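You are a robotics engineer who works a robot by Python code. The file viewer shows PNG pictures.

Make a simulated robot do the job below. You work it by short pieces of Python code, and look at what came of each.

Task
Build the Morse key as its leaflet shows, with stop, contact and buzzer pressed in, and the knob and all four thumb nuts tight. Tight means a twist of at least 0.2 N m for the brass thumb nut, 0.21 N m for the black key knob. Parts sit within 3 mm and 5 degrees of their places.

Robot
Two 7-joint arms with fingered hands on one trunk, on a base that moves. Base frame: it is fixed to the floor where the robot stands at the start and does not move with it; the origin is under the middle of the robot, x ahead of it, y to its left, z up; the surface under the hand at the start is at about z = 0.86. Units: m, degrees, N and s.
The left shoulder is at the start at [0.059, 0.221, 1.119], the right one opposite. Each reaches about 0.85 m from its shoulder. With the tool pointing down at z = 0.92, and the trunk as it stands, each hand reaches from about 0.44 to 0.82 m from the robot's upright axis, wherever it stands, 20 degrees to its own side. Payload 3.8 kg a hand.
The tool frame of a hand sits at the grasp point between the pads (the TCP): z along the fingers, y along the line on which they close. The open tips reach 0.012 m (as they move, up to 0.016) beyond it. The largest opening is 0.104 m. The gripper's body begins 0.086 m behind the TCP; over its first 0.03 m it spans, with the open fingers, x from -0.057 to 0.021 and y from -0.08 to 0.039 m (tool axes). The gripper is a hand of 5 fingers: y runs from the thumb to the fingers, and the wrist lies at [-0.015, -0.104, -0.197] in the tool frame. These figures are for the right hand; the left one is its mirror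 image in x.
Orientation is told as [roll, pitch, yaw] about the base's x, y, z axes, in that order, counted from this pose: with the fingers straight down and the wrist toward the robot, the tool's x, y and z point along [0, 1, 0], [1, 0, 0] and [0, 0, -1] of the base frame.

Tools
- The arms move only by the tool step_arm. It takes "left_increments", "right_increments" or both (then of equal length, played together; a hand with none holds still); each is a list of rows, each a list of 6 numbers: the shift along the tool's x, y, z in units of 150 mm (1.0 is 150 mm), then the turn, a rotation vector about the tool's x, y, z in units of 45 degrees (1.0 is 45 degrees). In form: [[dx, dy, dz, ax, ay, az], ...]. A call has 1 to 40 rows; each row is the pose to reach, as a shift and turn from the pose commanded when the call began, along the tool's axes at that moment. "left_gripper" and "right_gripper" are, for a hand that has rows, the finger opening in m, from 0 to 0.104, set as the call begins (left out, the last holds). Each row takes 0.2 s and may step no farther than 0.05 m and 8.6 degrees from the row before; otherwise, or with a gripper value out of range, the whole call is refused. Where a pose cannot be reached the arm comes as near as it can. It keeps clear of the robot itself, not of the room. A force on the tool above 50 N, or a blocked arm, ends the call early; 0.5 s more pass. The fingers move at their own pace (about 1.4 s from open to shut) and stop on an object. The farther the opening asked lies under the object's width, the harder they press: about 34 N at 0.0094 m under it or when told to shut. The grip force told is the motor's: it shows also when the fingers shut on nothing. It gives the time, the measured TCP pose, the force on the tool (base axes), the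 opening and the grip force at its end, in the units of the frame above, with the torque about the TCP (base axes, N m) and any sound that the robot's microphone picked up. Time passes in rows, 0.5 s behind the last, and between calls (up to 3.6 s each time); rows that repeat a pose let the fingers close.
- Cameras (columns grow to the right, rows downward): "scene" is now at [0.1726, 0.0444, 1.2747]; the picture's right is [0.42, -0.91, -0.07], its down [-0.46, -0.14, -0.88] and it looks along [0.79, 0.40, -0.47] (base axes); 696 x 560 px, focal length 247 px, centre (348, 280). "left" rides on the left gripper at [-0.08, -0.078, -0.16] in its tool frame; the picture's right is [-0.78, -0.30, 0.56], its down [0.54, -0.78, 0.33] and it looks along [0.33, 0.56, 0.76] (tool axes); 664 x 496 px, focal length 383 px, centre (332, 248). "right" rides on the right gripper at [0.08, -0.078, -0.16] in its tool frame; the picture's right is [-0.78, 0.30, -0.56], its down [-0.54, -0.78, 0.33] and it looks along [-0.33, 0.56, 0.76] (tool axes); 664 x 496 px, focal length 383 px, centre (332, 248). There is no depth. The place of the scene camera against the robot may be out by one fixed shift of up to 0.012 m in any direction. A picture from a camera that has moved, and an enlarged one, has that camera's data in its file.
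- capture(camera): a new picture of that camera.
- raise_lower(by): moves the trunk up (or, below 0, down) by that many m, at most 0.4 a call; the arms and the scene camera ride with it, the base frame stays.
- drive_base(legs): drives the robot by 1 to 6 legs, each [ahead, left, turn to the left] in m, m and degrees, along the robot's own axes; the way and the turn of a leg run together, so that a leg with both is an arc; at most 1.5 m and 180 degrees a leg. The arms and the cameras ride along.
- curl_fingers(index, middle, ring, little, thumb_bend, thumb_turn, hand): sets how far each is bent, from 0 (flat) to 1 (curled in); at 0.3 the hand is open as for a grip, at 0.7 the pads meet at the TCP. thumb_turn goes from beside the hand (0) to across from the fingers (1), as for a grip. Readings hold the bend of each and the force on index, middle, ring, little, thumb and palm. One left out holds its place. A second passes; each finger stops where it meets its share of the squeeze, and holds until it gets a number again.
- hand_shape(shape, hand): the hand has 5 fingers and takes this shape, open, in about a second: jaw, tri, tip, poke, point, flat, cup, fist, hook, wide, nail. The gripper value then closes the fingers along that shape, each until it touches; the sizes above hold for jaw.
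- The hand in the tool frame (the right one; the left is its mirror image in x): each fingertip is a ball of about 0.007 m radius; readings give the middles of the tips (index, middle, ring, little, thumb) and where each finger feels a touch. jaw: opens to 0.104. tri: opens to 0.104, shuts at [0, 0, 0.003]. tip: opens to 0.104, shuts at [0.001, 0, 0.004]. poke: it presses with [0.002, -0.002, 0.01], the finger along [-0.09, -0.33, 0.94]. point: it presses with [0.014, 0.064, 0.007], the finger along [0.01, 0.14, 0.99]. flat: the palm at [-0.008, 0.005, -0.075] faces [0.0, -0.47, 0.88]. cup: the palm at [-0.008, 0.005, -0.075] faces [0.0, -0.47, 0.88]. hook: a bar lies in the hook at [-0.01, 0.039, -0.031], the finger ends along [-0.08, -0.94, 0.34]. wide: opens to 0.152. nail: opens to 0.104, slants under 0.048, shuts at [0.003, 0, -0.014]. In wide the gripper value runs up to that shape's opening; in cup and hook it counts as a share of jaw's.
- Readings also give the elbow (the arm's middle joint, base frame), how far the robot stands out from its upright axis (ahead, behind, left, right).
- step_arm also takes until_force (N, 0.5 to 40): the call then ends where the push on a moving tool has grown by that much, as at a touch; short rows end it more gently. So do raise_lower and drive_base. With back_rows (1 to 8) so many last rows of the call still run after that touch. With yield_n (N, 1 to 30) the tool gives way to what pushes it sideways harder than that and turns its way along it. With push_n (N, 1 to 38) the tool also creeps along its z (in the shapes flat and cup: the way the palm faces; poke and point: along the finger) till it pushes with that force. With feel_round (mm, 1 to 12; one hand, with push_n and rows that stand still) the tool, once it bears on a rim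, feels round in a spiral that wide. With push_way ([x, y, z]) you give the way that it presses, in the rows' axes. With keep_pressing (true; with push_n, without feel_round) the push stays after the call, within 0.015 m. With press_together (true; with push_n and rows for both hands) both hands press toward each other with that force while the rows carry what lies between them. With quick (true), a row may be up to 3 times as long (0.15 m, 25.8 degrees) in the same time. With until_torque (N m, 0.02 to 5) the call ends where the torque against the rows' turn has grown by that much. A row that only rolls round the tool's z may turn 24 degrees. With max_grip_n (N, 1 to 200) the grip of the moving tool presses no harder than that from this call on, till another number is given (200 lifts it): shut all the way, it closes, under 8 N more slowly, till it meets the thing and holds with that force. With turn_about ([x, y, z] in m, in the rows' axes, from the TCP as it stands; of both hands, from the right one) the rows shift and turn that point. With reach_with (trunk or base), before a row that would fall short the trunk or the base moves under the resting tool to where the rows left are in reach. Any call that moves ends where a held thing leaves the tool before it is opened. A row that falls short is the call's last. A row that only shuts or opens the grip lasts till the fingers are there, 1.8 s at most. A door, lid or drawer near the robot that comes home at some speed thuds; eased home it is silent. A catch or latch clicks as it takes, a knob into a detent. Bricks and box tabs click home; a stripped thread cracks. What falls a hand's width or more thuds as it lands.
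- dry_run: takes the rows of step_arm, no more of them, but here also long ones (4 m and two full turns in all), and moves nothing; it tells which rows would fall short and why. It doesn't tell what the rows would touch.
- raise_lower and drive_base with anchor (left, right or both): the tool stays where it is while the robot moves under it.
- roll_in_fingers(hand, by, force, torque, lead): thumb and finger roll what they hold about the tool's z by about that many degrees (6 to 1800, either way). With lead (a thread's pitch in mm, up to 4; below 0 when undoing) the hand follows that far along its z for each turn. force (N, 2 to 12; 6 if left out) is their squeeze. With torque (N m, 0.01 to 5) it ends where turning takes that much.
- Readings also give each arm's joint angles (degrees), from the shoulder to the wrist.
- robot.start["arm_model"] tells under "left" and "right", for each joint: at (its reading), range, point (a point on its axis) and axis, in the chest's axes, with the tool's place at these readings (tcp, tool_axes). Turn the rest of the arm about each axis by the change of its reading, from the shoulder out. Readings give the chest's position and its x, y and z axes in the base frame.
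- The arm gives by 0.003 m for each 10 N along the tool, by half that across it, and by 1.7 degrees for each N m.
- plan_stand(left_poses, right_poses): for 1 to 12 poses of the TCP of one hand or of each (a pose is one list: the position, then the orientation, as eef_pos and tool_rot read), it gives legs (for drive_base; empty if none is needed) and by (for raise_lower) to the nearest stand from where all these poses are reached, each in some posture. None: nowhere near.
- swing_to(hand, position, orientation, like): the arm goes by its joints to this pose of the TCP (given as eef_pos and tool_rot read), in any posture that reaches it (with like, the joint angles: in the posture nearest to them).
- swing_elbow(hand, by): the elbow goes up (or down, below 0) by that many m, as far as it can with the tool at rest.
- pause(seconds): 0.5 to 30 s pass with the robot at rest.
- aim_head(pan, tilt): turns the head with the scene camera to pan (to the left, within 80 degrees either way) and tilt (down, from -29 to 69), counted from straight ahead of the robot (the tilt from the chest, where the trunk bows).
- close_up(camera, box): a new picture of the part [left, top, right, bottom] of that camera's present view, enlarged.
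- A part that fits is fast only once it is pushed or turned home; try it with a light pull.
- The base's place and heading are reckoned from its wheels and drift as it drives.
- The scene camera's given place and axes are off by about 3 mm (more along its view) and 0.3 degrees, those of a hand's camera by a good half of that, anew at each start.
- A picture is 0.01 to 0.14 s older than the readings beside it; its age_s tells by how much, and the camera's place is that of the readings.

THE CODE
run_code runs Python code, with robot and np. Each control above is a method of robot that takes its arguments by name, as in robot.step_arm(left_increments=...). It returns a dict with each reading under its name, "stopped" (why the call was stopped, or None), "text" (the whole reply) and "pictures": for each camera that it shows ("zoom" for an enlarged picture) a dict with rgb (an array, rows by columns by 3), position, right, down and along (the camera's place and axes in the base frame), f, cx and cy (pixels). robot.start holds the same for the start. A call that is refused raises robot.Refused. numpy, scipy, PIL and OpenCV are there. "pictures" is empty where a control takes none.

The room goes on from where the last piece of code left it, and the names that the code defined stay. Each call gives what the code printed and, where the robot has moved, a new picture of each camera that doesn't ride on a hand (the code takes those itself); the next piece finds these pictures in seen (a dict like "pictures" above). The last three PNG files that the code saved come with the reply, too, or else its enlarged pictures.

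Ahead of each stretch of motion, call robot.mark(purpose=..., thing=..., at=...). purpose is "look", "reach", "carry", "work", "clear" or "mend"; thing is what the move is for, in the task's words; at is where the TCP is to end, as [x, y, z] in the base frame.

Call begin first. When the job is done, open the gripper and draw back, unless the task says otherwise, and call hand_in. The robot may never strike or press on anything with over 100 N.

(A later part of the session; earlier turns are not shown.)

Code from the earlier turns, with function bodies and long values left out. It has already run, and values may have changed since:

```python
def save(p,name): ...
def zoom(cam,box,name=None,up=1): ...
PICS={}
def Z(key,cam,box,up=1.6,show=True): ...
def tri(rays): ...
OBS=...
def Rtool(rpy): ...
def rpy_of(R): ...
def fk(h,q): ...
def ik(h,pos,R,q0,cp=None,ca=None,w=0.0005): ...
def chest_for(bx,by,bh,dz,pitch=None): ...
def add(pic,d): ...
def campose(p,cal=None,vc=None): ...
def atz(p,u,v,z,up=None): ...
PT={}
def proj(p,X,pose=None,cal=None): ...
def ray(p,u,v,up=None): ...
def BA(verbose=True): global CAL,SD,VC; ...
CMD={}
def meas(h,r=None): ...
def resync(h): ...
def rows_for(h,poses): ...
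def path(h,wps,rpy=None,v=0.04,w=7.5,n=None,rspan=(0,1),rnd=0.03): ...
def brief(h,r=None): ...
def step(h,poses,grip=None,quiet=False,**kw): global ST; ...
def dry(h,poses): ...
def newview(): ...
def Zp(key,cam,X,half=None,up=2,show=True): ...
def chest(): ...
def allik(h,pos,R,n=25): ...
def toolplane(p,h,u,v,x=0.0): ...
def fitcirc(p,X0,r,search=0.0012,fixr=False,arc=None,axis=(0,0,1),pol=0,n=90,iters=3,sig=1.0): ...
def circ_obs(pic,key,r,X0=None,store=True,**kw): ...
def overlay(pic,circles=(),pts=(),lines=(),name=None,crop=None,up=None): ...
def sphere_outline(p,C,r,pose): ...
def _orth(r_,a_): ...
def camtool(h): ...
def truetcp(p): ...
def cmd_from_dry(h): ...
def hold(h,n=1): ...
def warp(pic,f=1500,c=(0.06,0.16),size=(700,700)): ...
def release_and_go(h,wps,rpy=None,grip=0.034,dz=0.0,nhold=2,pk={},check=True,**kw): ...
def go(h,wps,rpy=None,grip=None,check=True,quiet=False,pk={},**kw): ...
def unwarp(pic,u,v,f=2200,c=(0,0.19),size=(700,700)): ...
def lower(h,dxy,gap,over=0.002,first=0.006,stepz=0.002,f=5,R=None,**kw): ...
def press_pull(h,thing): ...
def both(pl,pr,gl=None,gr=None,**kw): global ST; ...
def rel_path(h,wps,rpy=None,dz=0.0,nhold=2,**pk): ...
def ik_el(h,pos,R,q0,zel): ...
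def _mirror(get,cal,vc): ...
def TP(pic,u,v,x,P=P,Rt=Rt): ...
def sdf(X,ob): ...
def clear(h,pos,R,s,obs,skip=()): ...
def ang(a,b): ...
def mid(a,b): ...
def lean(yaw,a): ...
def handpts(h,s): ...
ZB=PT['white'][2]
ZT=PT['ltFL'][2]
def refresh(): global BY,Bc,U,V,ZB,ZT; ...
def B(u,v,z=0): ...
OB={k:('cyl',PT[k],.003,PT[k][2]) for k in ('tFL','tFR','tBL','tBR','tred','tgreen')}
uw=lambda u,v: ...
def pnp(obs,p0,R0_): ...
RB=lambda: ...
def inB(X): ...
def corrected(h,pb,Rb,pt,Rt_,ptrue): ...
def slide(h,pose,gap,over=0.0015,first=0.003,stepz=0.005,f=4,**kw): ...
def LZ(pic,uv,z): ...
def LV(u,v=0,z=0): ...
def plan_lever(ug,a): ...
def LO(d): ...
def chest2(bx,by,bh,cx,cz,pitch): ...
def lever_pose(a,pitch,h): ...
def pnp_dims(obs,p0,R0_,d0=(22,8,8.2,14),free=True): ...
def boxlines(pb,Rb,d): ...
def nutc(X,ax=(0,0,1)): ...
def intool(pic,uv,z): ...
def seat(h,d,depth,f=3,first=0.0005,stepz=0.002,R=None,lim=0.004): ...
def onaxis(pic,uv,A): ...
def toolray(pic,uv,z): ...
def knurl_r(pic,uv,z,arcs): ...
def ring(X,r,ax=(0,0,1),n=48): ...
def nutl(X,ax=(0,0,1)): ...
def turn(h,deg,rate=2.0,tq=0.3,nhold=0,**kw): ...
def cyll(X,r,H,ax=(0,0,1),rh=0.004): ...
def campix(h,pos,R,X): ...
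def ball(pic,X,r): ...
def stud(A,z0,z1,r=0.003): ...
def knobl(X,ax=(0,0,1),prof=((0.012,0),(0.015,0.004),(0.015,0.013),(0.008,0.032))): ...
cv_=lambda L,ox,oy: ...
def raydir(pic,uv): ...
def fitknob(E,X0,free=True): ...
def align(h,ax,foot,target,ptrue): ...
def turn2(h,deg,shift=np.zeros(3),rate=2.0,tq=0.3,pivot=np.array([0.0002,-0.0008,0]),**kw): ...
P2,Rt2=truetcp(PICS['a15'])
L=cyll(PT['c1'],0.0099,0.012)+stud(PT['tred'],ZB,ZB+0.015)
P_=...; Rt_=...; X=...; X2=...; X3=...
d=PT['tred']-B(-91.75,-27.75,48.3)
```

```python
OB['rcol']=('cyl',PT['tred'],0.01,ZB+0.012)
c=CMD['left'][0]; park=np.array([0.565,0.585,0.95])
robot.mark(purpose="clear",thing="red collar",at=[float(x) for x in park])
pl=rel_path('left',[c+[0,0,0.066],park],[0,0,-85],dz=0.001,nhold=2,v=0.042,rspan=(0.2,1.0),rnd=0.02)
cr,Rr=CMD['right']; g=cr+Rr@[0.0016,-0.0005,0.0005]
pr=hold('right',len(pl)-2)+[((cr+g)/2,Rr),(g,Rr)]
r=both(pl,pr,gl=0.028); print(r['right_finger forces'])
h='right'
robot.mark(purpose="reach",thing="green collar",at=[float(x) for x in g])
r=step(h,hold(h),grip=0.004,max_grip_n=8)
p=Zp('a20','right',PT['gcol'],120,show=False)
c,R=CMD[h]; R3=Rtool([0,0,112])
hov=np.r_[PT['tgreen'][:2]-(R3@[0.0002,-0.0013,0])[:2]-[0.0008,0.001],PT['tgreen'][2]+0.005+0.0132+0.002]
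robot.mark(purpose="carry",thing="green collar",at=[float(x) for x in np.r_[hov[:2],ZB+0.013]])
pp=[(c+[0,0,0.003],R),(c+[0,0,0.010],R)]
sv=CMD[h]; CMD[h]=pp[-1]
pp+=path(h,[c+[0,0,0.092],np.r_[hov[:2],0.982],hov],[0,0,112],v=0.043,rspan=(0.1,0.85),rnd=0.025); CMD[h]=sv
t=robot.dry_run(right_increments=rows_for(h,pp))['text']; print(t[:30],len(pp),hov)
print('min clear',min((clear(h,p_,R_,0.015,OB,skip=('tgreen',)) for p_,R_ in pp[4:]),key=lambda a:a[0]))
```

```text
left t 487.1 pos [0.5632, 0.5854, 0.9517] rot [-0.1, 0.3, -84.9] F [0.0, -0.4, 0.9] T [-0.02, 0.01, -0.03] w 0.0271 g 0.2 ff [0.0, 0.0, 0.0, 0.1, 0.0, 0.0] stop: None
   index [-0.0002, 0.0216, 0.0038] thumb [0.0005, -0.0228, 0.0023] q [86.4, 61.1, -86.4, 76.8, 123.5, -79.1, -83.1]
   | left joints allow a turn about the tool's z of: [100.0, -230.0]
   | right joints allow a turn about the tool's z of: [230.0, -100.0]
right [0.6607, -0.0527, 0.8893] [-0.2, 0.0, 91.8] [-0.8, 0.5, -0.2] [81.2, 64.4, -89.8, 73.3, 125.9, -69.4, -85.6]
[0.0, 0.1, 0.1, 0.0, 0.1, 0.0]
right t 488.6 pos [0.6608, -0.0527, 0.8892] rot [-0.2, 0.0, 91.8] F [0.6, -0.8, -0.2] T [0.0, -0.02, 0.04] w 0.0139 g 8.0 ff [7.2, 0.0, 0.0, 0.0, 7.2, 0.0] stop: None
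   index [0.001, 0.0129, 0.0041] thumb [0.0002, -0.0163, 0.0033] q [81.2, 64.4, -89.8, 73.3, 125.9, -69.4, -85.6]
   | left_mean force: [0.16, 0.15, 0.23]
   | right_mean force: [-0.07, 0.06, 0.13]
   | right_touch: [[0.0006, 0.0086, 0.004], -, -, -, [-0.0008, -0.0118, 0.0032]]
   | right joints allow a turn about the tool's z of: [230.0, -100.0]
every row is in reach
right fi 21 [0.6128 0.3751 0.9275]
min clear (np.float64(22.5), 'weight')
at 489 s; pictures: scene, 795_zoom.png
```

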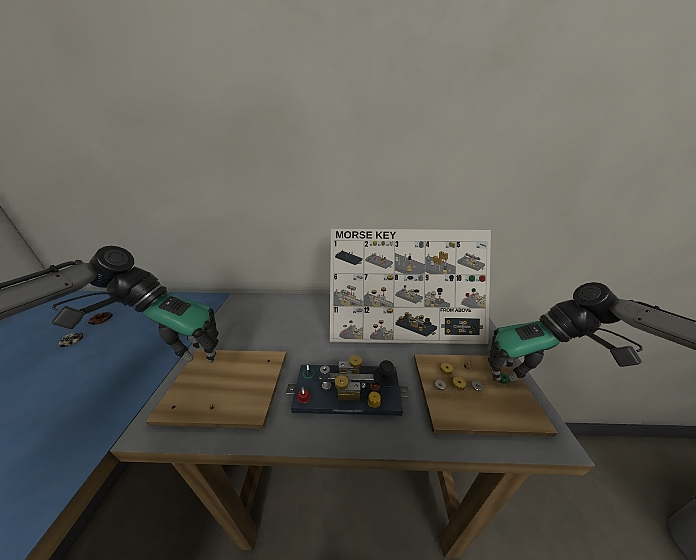

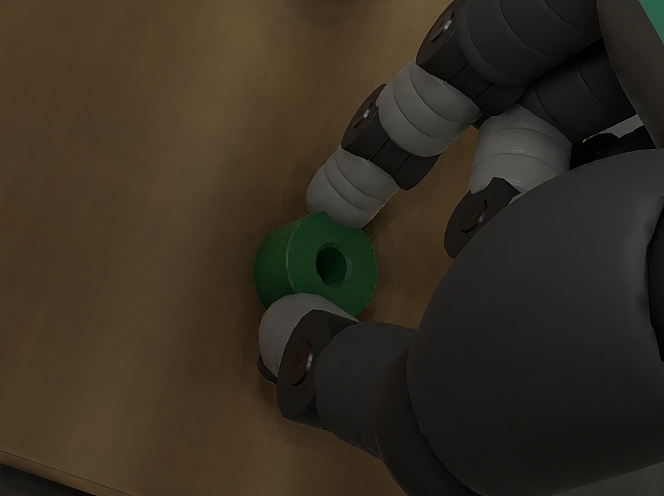

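```python
r=step(h,pp)
Xn=B(-92,29,35)
p=Zp('b10','right',B(-75,5,30),170); p=Zp('b11','scene',Xn,None); p=Zp('b12','left',B(-92,15,35),None)
```

```text
right t 493.3 pos [0.6143, 0.3748, 0.9291] rot [-0.4, 0.2, 111.7] F [0.0, -0.4, -0.3] T [0.03, 0.02, -0.01] w 0.014 g 7.4 ff [6.9, 0.1, 0.0, 0.0, 6.9, 0.0] stop: None
   index [0.001, 0.0129, 0.0041] thumb [0.0002, -0.0163, 0.0033] q [86.7, 10.4, -89.9, 60.1, 115.6, -64.2, -62.1]
   | right_touch: [[0.0013, 0.0078, 0.0045], -, -, -, [0.0004, -0.0118, 0.0026]]
   | right joints allow a turn about the tool's z of: [180.0, -30.0]
at 493 s; pictures: scene, b10.png, b11.png, b12.png
```

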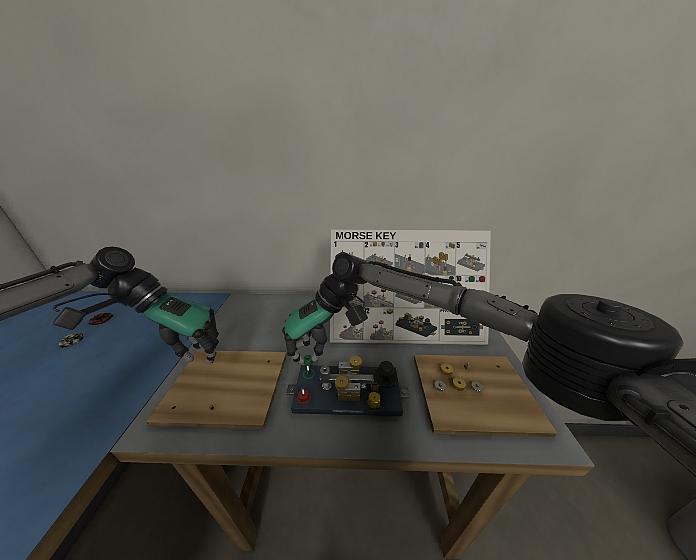

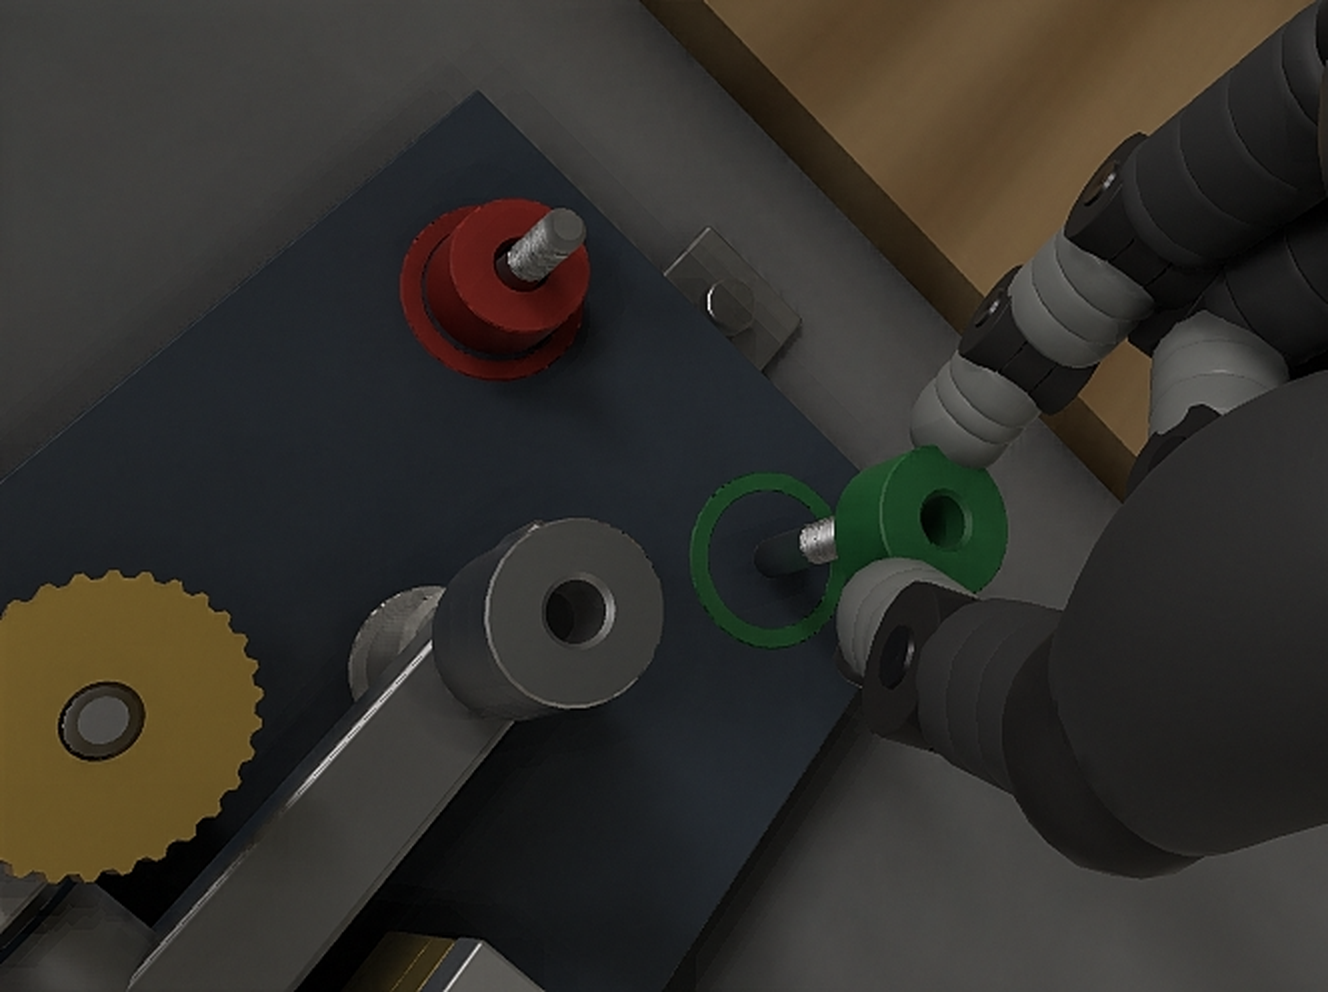

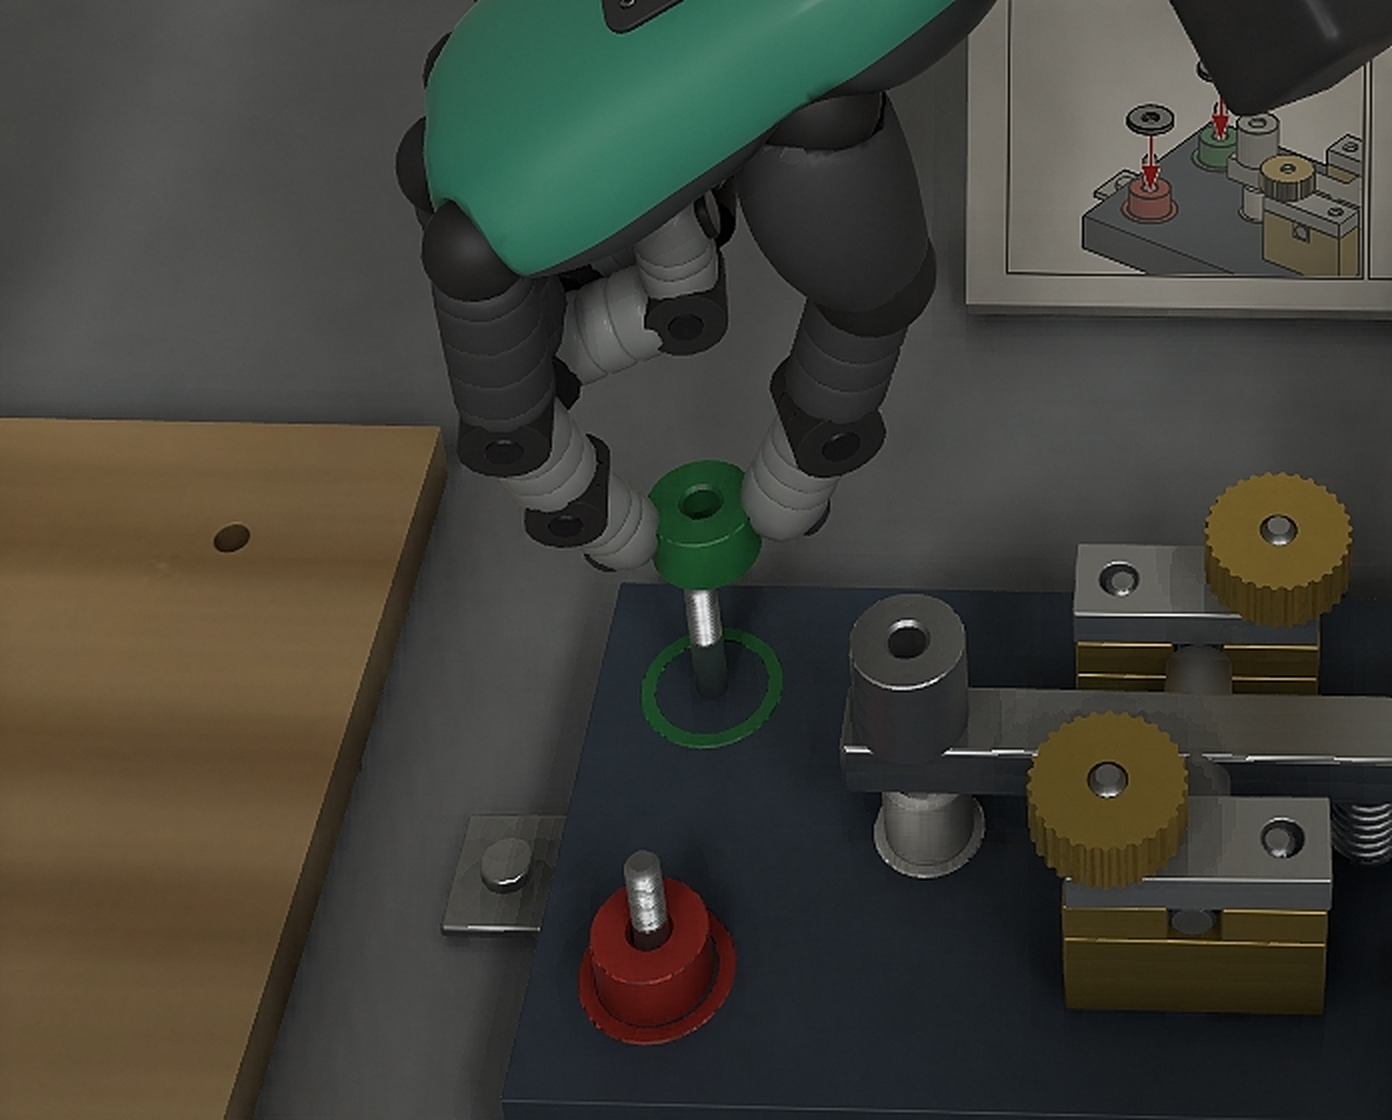

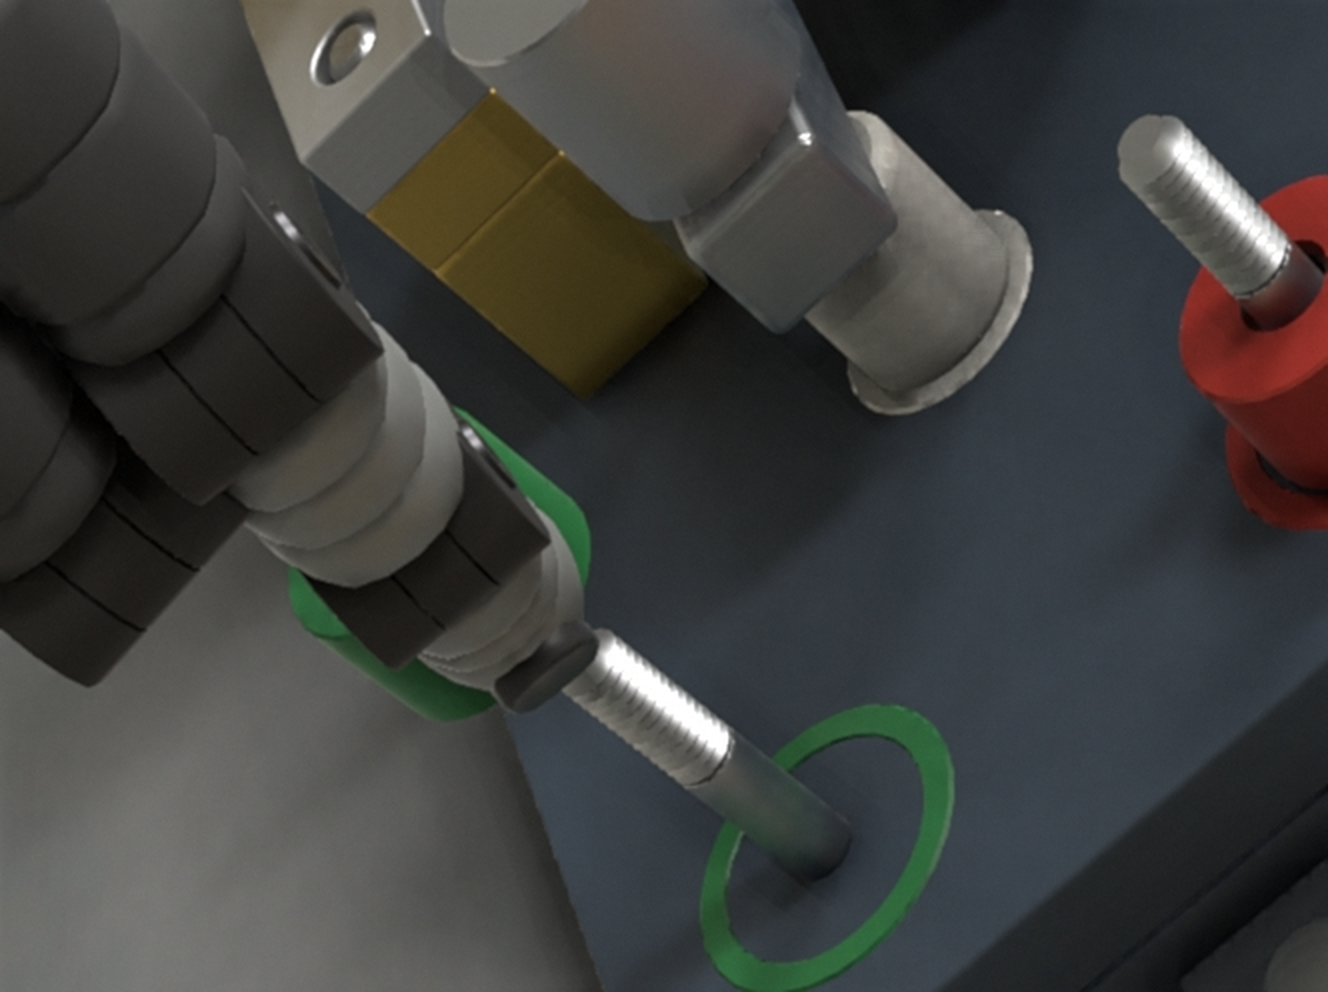

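```python
add('b10',dict(tFL=(103,719),tred=(566,228),green=(770,561),cFL=(478,91),c2=(947,520)))
add('b11',dict(tFL=(1107,775),tBR=(1278,526),tFR=(1280,840),tBL=(1121,581),tred=(641,862),green=(713,688),cBL=(620,583),cFL=(503,1101),ltBR=(441,427),holeC=(231,537),c2=(701,500)))
add('b12',dict(tred=(1143,144),green=(828,849),tBL=(350,47)))
PT['c2']=B(-92,29,48); BA(False); refresh()
P_,Rt_=truetcp(PICS['b10']); print('c2',inB(PT['c2']),'in tool',Rt_.T@(PT['c2']-P_),'off',P_-CMD['right'][0],inB(PT['tgreen']))
L=cyll(PT['c2'],0.0099,0.012)+stud(PT['tgreen'],ZB,ZB+0.015)
overlay('b10',lines=L,crop=(680*2,420*2,1040*2,680*2),up=4); overlay('b11',lines=L,crop=(600*2,430*2,830*2,780*2),up=4); overlay('b12',lines=L,crop=(250,380,1000,990))
```

```text
c2 [-90.16  30.73  48.82] in tool [-0.0003 -0.0029  0.0019] off [0.0016 0.0008 0.0009] [-91.86  29.06  29.47]
at 493 s; pictures: b10_o.png, b11_o.png, b12_o.png
```

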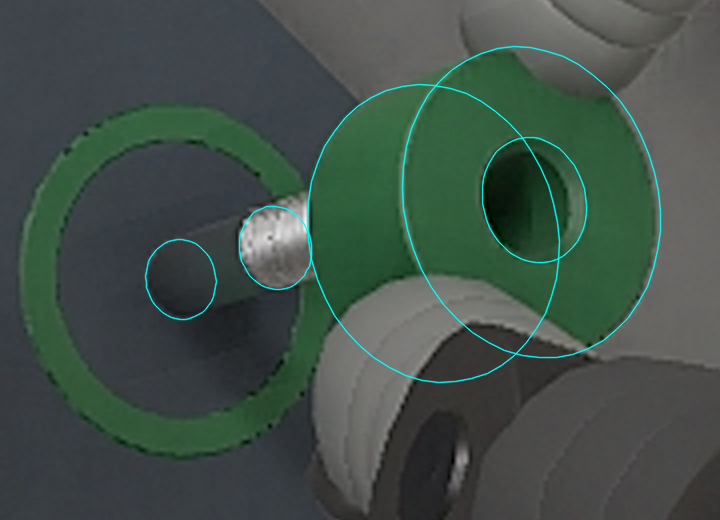

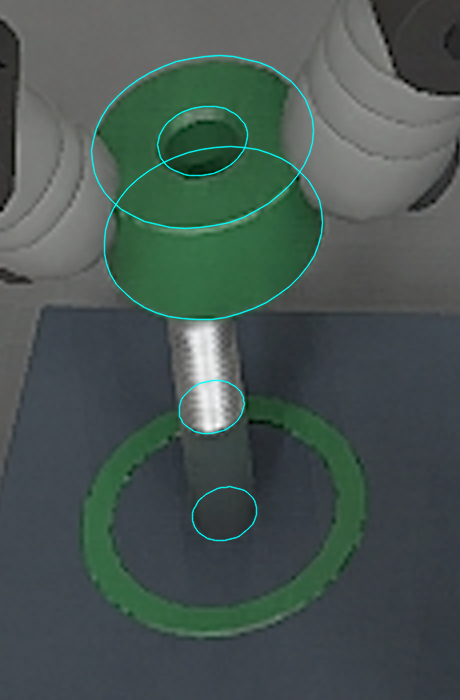

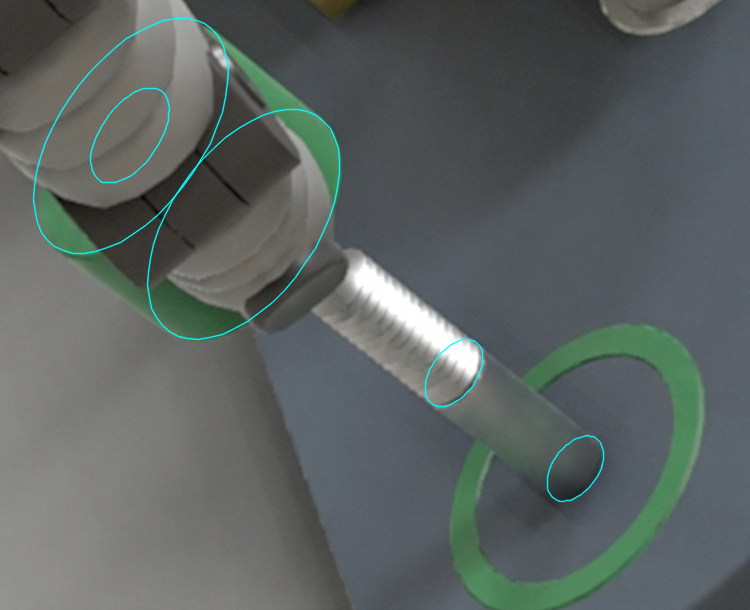

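```python
del OBS['c2']
d=PT['tgreen']-PT['c2']
r=seat('right',d,0.0378,f=2,first=0.001,stepz=0.005)
p=Zp('b13','scene',Xn,None)
OB['gcol']=('cyl',PT['tgreen'],0.01,ZB+0.012)
OR={k:('cyl',PT[k],r_,PT[k][2]+dz) for k,(r_,dz) in dict(nutA=(.013,0),nutB=(.013,0),wash1=(.011,.002),wash2=(.011,.002),disc=(.007,.003)).items()}
for k in ('wash1','wash2'): print(k,[(y,)+tuple(map(str,clear('right',np.r_[PT[k][:2],0.887],Rtool([0,0,y]),0.022,OR,skip=(k,)))) for y in range(30,145,10)])
```

```text
right t 495.9 pos [0.6114, 0.3776, 0.8919] rot [-0.4, 0.2, 111.7] F [-0.1, -0.5, 1.4] T [0.01, -0.01, -0.01] w 0.0142 g 8.2 ff [7.4, 0.0, 0.1, 0.0, 7.2, 0.0] stop: stopped in row 9 (right hand): the force on the tool changed by as much as was asked; the commanded pose now lies on the row's line, as far along as the tool got
   index [0.001, 0.0129, 0.0041] thumb [0.0015, -0.0158, 0.0034] q [84.3, 9.2, -92.0, 58.0, 116.0, -61.4, -64.6]
   | right_touch: [[0.0006, 0.008, 0.0036], -, -, -, [0.0004, -0.0107, 0.0028]]
   | right joints allow a turn about the tool's z of: [40.0, -30.0]
   | stopped in row 9 (right hand): the force on the tool changed by as much as was asked; the commanded pose now lies on the row's line, as far along as the tool got
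cmd [0.612  0.3762 0.8918] went down mm 35.7
wash1 [(30, '20.3', 'nutB'), (40, '16.5', 'nutB'), (50, '12.5', 'nutB'), (60, '8.2', 'nutB'), (70, '3.9', 'nutB'), (80, '0.0', 'nutB'), (90, '-2.8', 'nutB'), (100, '-4.0', 'nutB'), (110, '-3.9', 'nutB'), (120, '-2.4', 'nutB'), (130, '0.7', 'nutB'), (140, '4.6', 'nutB')]
wash2 [(30, '11.0', 'nutB'), (40, '6.8', 'nutB'), (50, '2.6', 'nutB'), (60, '-1.3', 'nutB'), (70, '-4.4', 'nutB'), (80, '-6.6', 'nutB'), (90, '-7.1', 'nutB'), (100, '-5.8', 'nutB'), (110, '-3.0', 'nutB'), (120, '0.6', 'nutB'), (130, '4.6', 'nutB'), (140, '8.7', 'nutB')]
at 496 s; pictures: scene, b13.png
```

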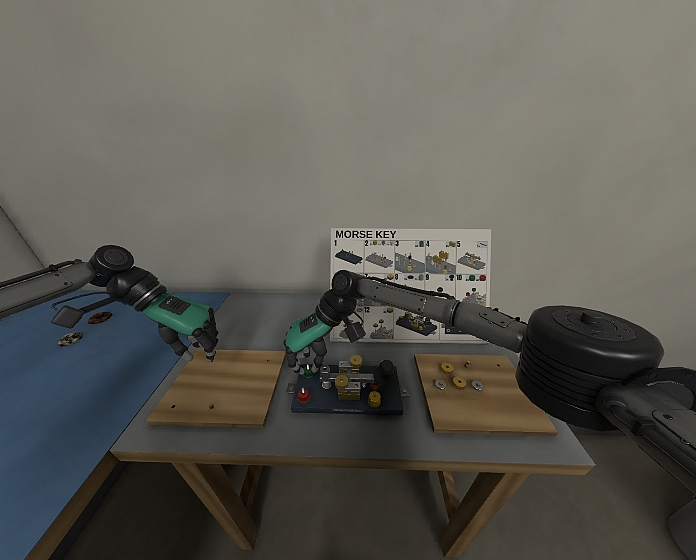

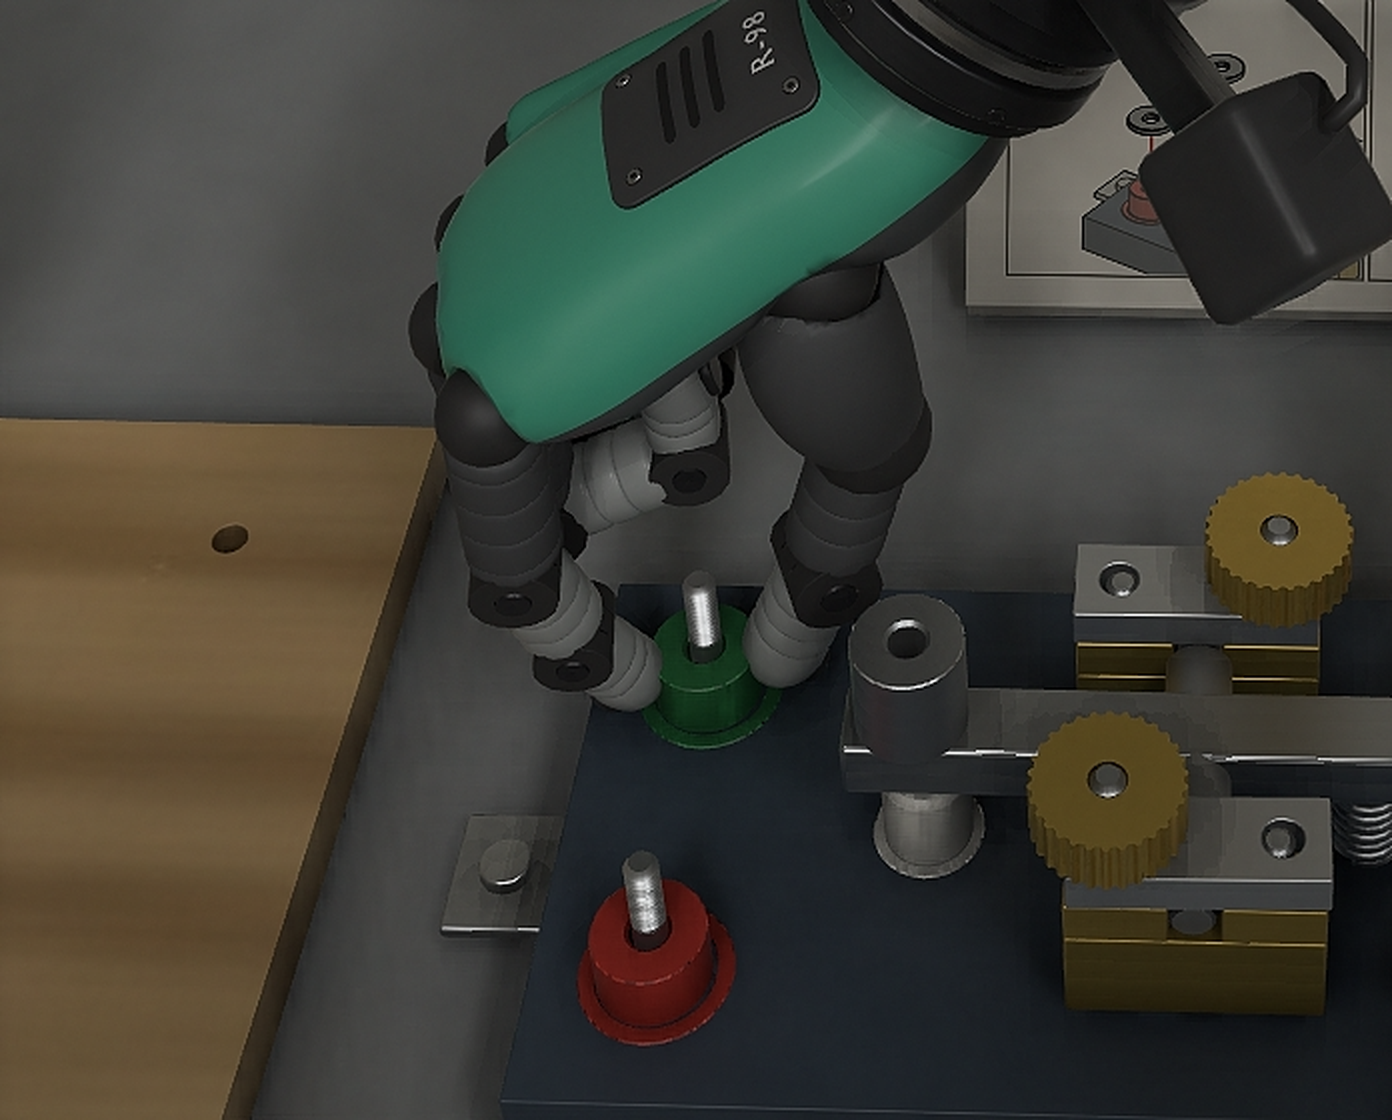

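```python
h='right'; c,R=CMD[h]
Rg=Rtool([0,0,55]); hov=np.r_[PT['wash1'][:2]-(Rg@[0.0002,-0.0013,0])[:2]-[0.0012,0.0006],0.900]
robot.mark(purpose="reach",thing="washer",at=[float(x) for x in np.r_[hov[:2],0.888]])
pp=rel_path(h,[np.r_[c[:2],0.982],np.r_[hov[:2],0.982],hov],[0,0,55],dz=0.001,nhold=2,v=0.043,rspan=(0.2,0.85),rnd=0.025)
t=robot.dry_run(right_increments=rows_for(h,pp))['text']; print(t[:30],len(pp))
mc=min((clear(h,p_,R_,0.022,OB,skip=('tgreen','gcol')) for p_,R_ in pp),key=lambda a:a[0]); print(mc)
if t.startswith('every row') and mc[0]>6:
    r=step(h,pp,grip=0.029)
    p=Zp('b14','right',PT['wash1'],120); p=Zp('b15','left',PT['wash1'],None)
```

```text
every row is in reach
right fi 19
(np.float64(15.5), 'weight')
right t 500.2 pos [0.6212, 0.0877, 0.8993] rot [-0.4, -0.1, 54.6] F [-0.1, -0.3, -1.1] T [0.01, 0.02, 0.02] w 0.0267 g 0.0 ff [0.1, 0.0, 0.0, 0.1, 0.0, 0.0] stop: None
   index [-0.0002, 0.0219, 0.0044] thumb [0.0005, -0.0229, 0.0031] q [92.3, 68.0, -104.1, 110.2, 85.1, -37.7, -4.0]
   | right joints allow a turn about the tool's z of: [160.0, -170.0]
at 500 s; pictures: scene, b14.png, b15.png
```

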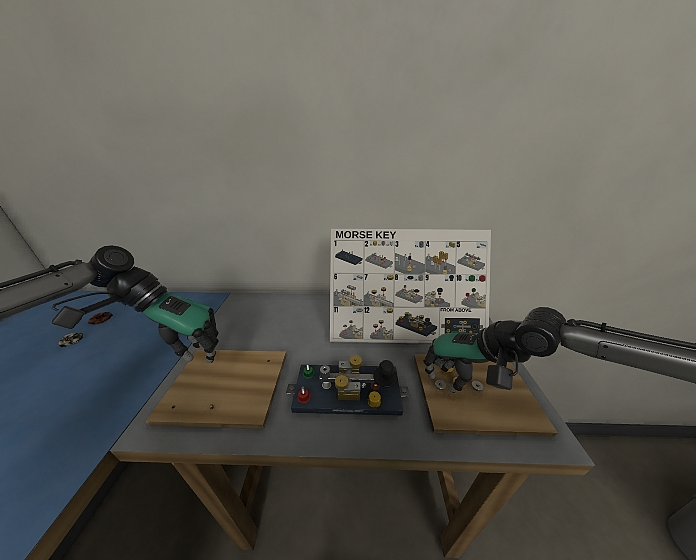

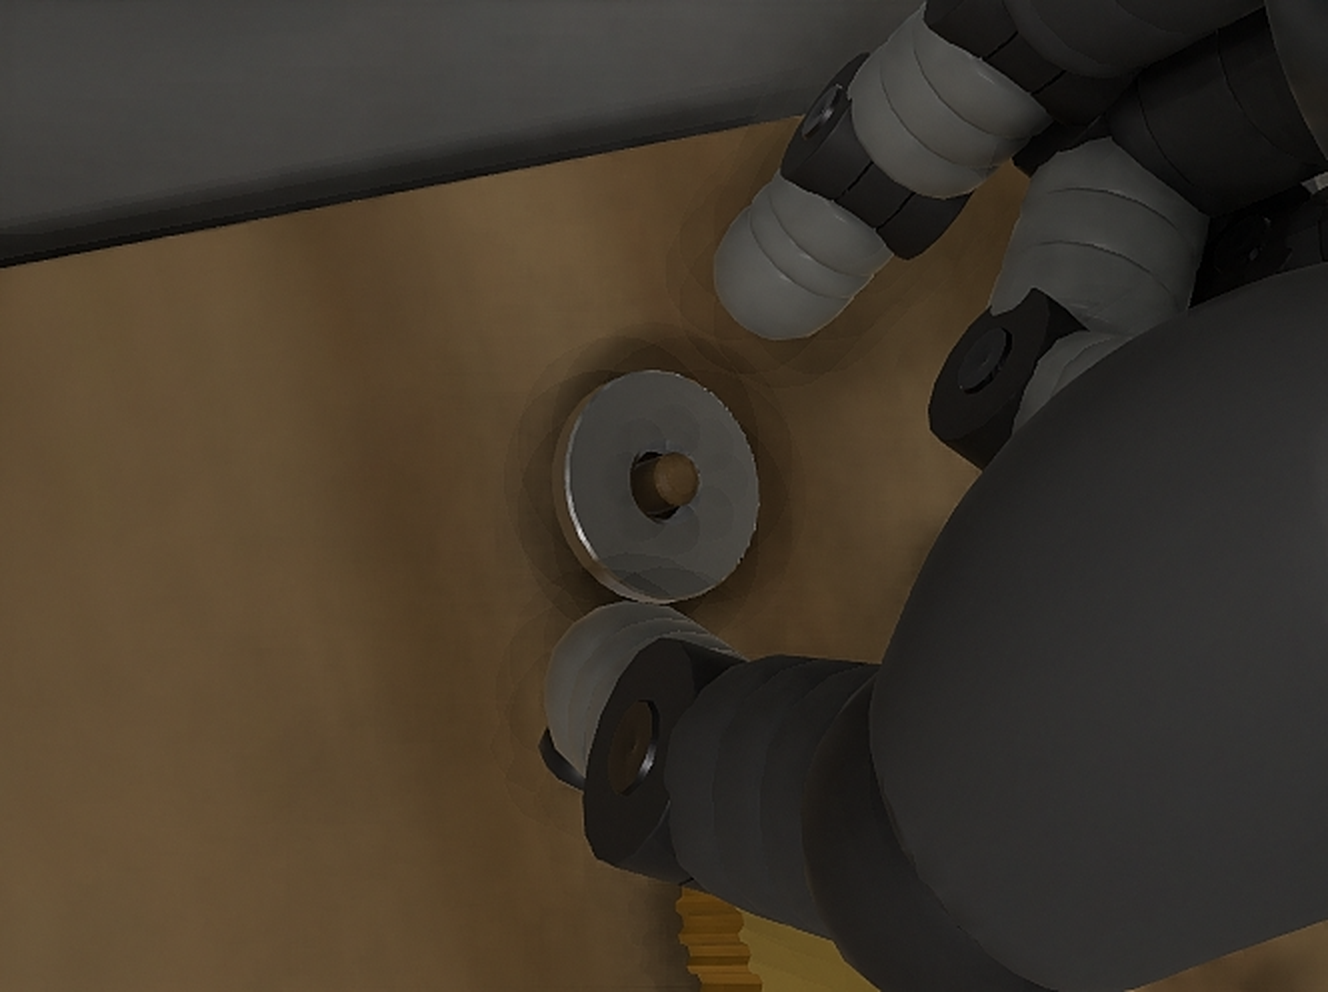

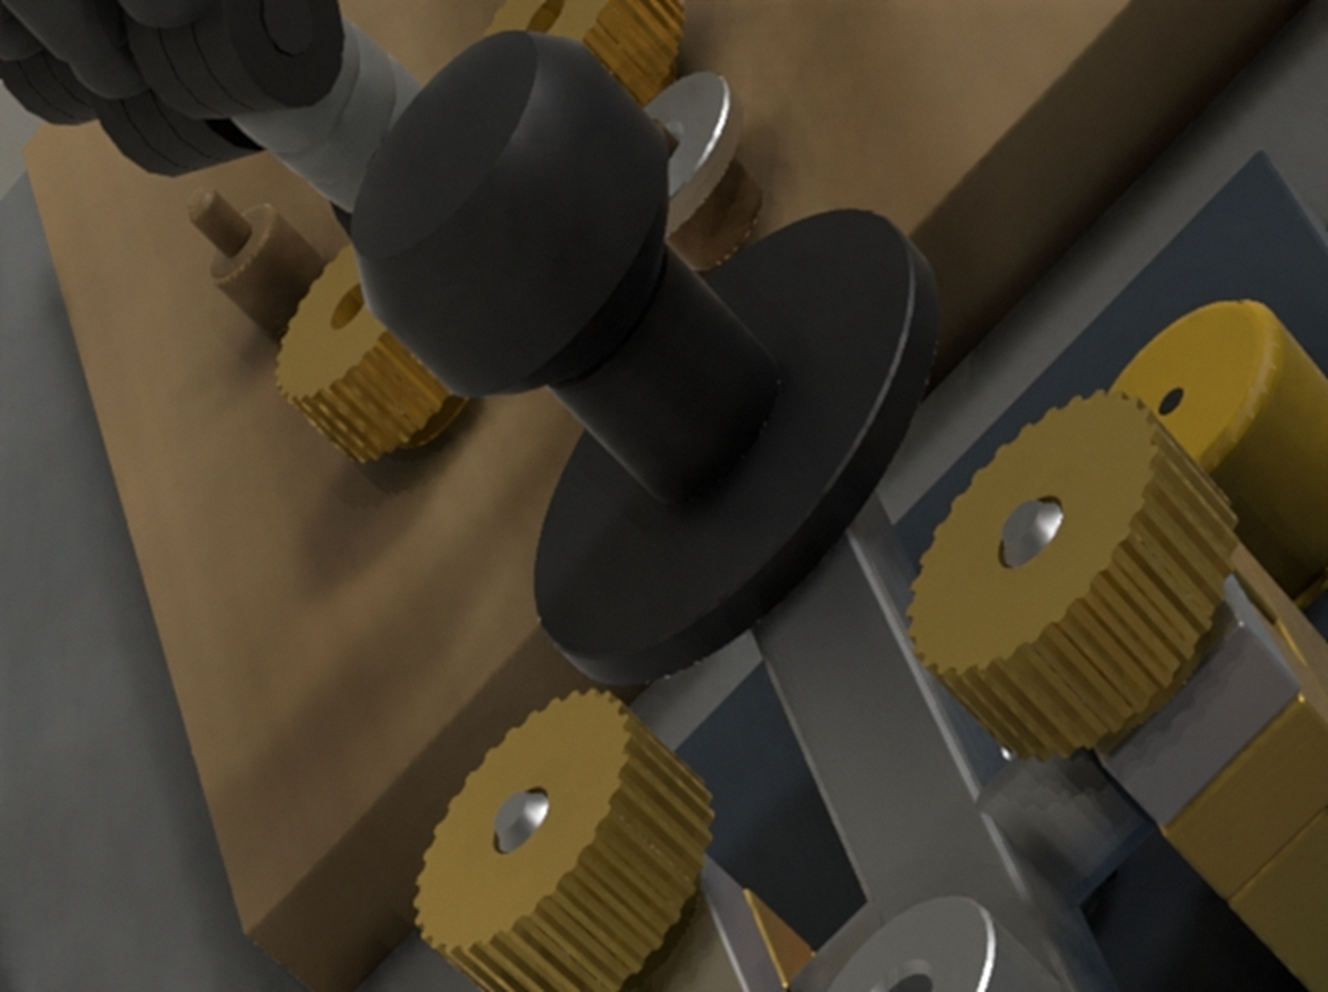

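```python
print([k for k in PICS if k[0]=='b'][-10:], PICS['b14']['up'], PICS['b14']['view'])
brief('right')
X,r_,q=fitcirc(PICS['b14'],PT['wash1'],0.011); print(X,r_,q)
P_,Rt_=truetcp(PICS['b14']); print(P_, Rt_.T@(X-P_))
overlay('b14',circles=[(X,r_)],pts=[X,PT['wash1']])
```

```text
['b1', 'b2', 'b10', 'b11', 'b12', 'b13', 'b14', 'b15'] 2 rv177
right t 500.2 pos [0.6212, 0.0877, 0.8993] rot [-0.4, -0.1, 54.6] F [-0.1, -0.3, -1.1] T [0.01, 0.02, 0.02] w 0.0267 g 0.0 ff [0.1, 0.0, 0.0, 0.1, 0.0, 0.0] stop: None
   index [-0.0002, 0.0219, 0.0044] thumb [0.0005, -0.0229, 0.0031] q [92.3, 68.0, -104.1, 110.2, 85.1, -37.7, -4.0]
   | right joints allow a turn about the tool's z of: [160.0, -170.0]
[0.6231 0.0882 0.8842] 0.010958551147719346 0.7666666666666667
[0.6229 0.0886 0.8993] [-0.0003 -0.0003  0.0151]
at 500 s; pictures: b14_o.png
```

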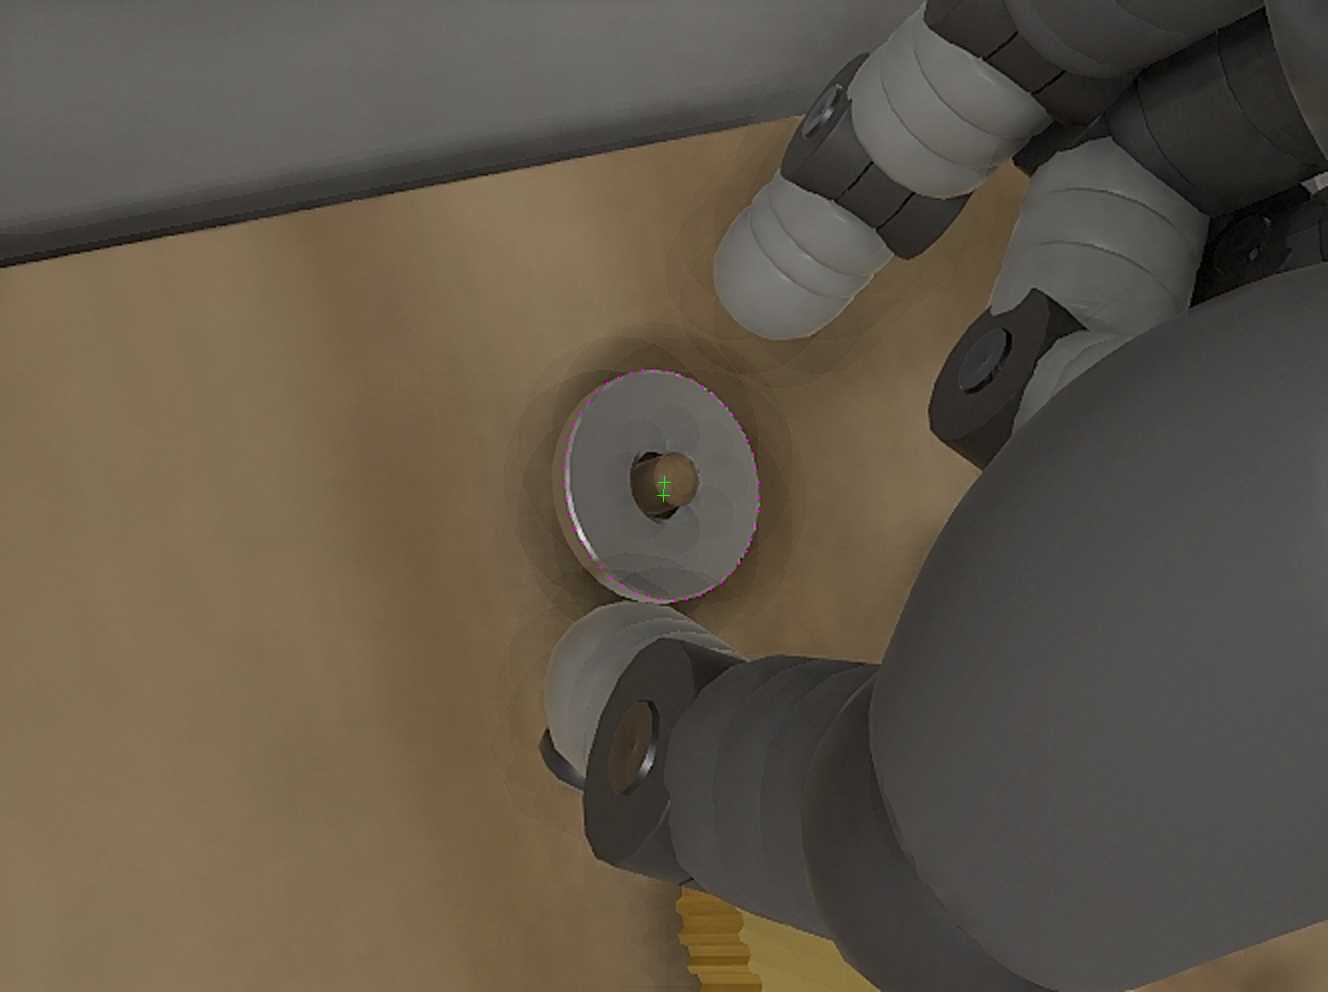

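```python
uv=proj(PICS['b14'],X)*2; print(uv, PICS['b15']['cam'], OBS['wash1'])
add('b14',{'wash1':tuple(uv)})
BA(False); refresh()
P_,Rt_=truetcp(PICS['b14']); print(PT['wash1'],P_, Rt_.T@(PT['wash1']-P_), CMD['right'][0], ZT)
print(clear('right',[0.6229,0.0875,0.887],CMD['right'][1],0.029,OR,skip=('wash1',)), list(OR))
```

```text
[664.3833 482.992 ] left {'s_rt': (171, 411), 'r_rt': (277, 298), 's2_rt': (117, 503), 'b1': (328, 106), 'Q1': (1072, 300)}
[0.6227 0.0871 0.8842] [0.6227 0.0875 0.8991] [-0.0002 -0.0004  0.0149] [0.6224 0.0874 0.9   ] 0.8738901729362021
(np.float64(10.4), 'nutB') ['nutA', 'nutB', 'wash1', 'wash2', 'disc']
at 500 s; pictures: none, as the robot has not moved
```

```python
h='right'
R=CMD[h][1]; d=R@np.array([-0.0004,0.0007,0]); 
robot.mark(purpose='reach',thing='washer',at=[0.6229,0.0877,0.888])
c=CMD[h][0].copy(); xy=c[:2]+d[:2]
zz=[0.896,0.893,0.891,0.8895,0.8885,0.8875,0.8865]
r=step(h,[(np.r_[xy,z],R) for z in zz],until_force=2.0)
if r['stopped']: CMD[h]=(CMD[h][0],R); CMD[h]=(cmd_from_dry(h),R)
print(CMD[h][0])
Zp('c10','right',PT['wash1'],120)
```

```text
right t 502.1 pos [0.6218, 0.0869, 0.887] rot [-0.4, -0.2, 54.6] F [-0.4, 0.7, 1.5] T [-0.05, 0.05, -0.01] w 0.0286 g 0.1 ff [0.0, 0.1, 0.1, 0.0, 1.4, 0.0] stop: None
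   index [-0.0003, 0.0214, 0.0031] thumb [0.0005, -0.0229, 0.0031] q [90.8, 67.2, -104.5, 109.3, 84.1, -36.1, -3.9]
   | right_touch: [-, -, -, -, [0.0035, -0.0263, 0.0125]]
   | right joints allow a turn about the tool's z of: [160.0, -170.0]
[0.6232 0.0877 0.8865]
at 502 s; pictures: scene, c10.png
```

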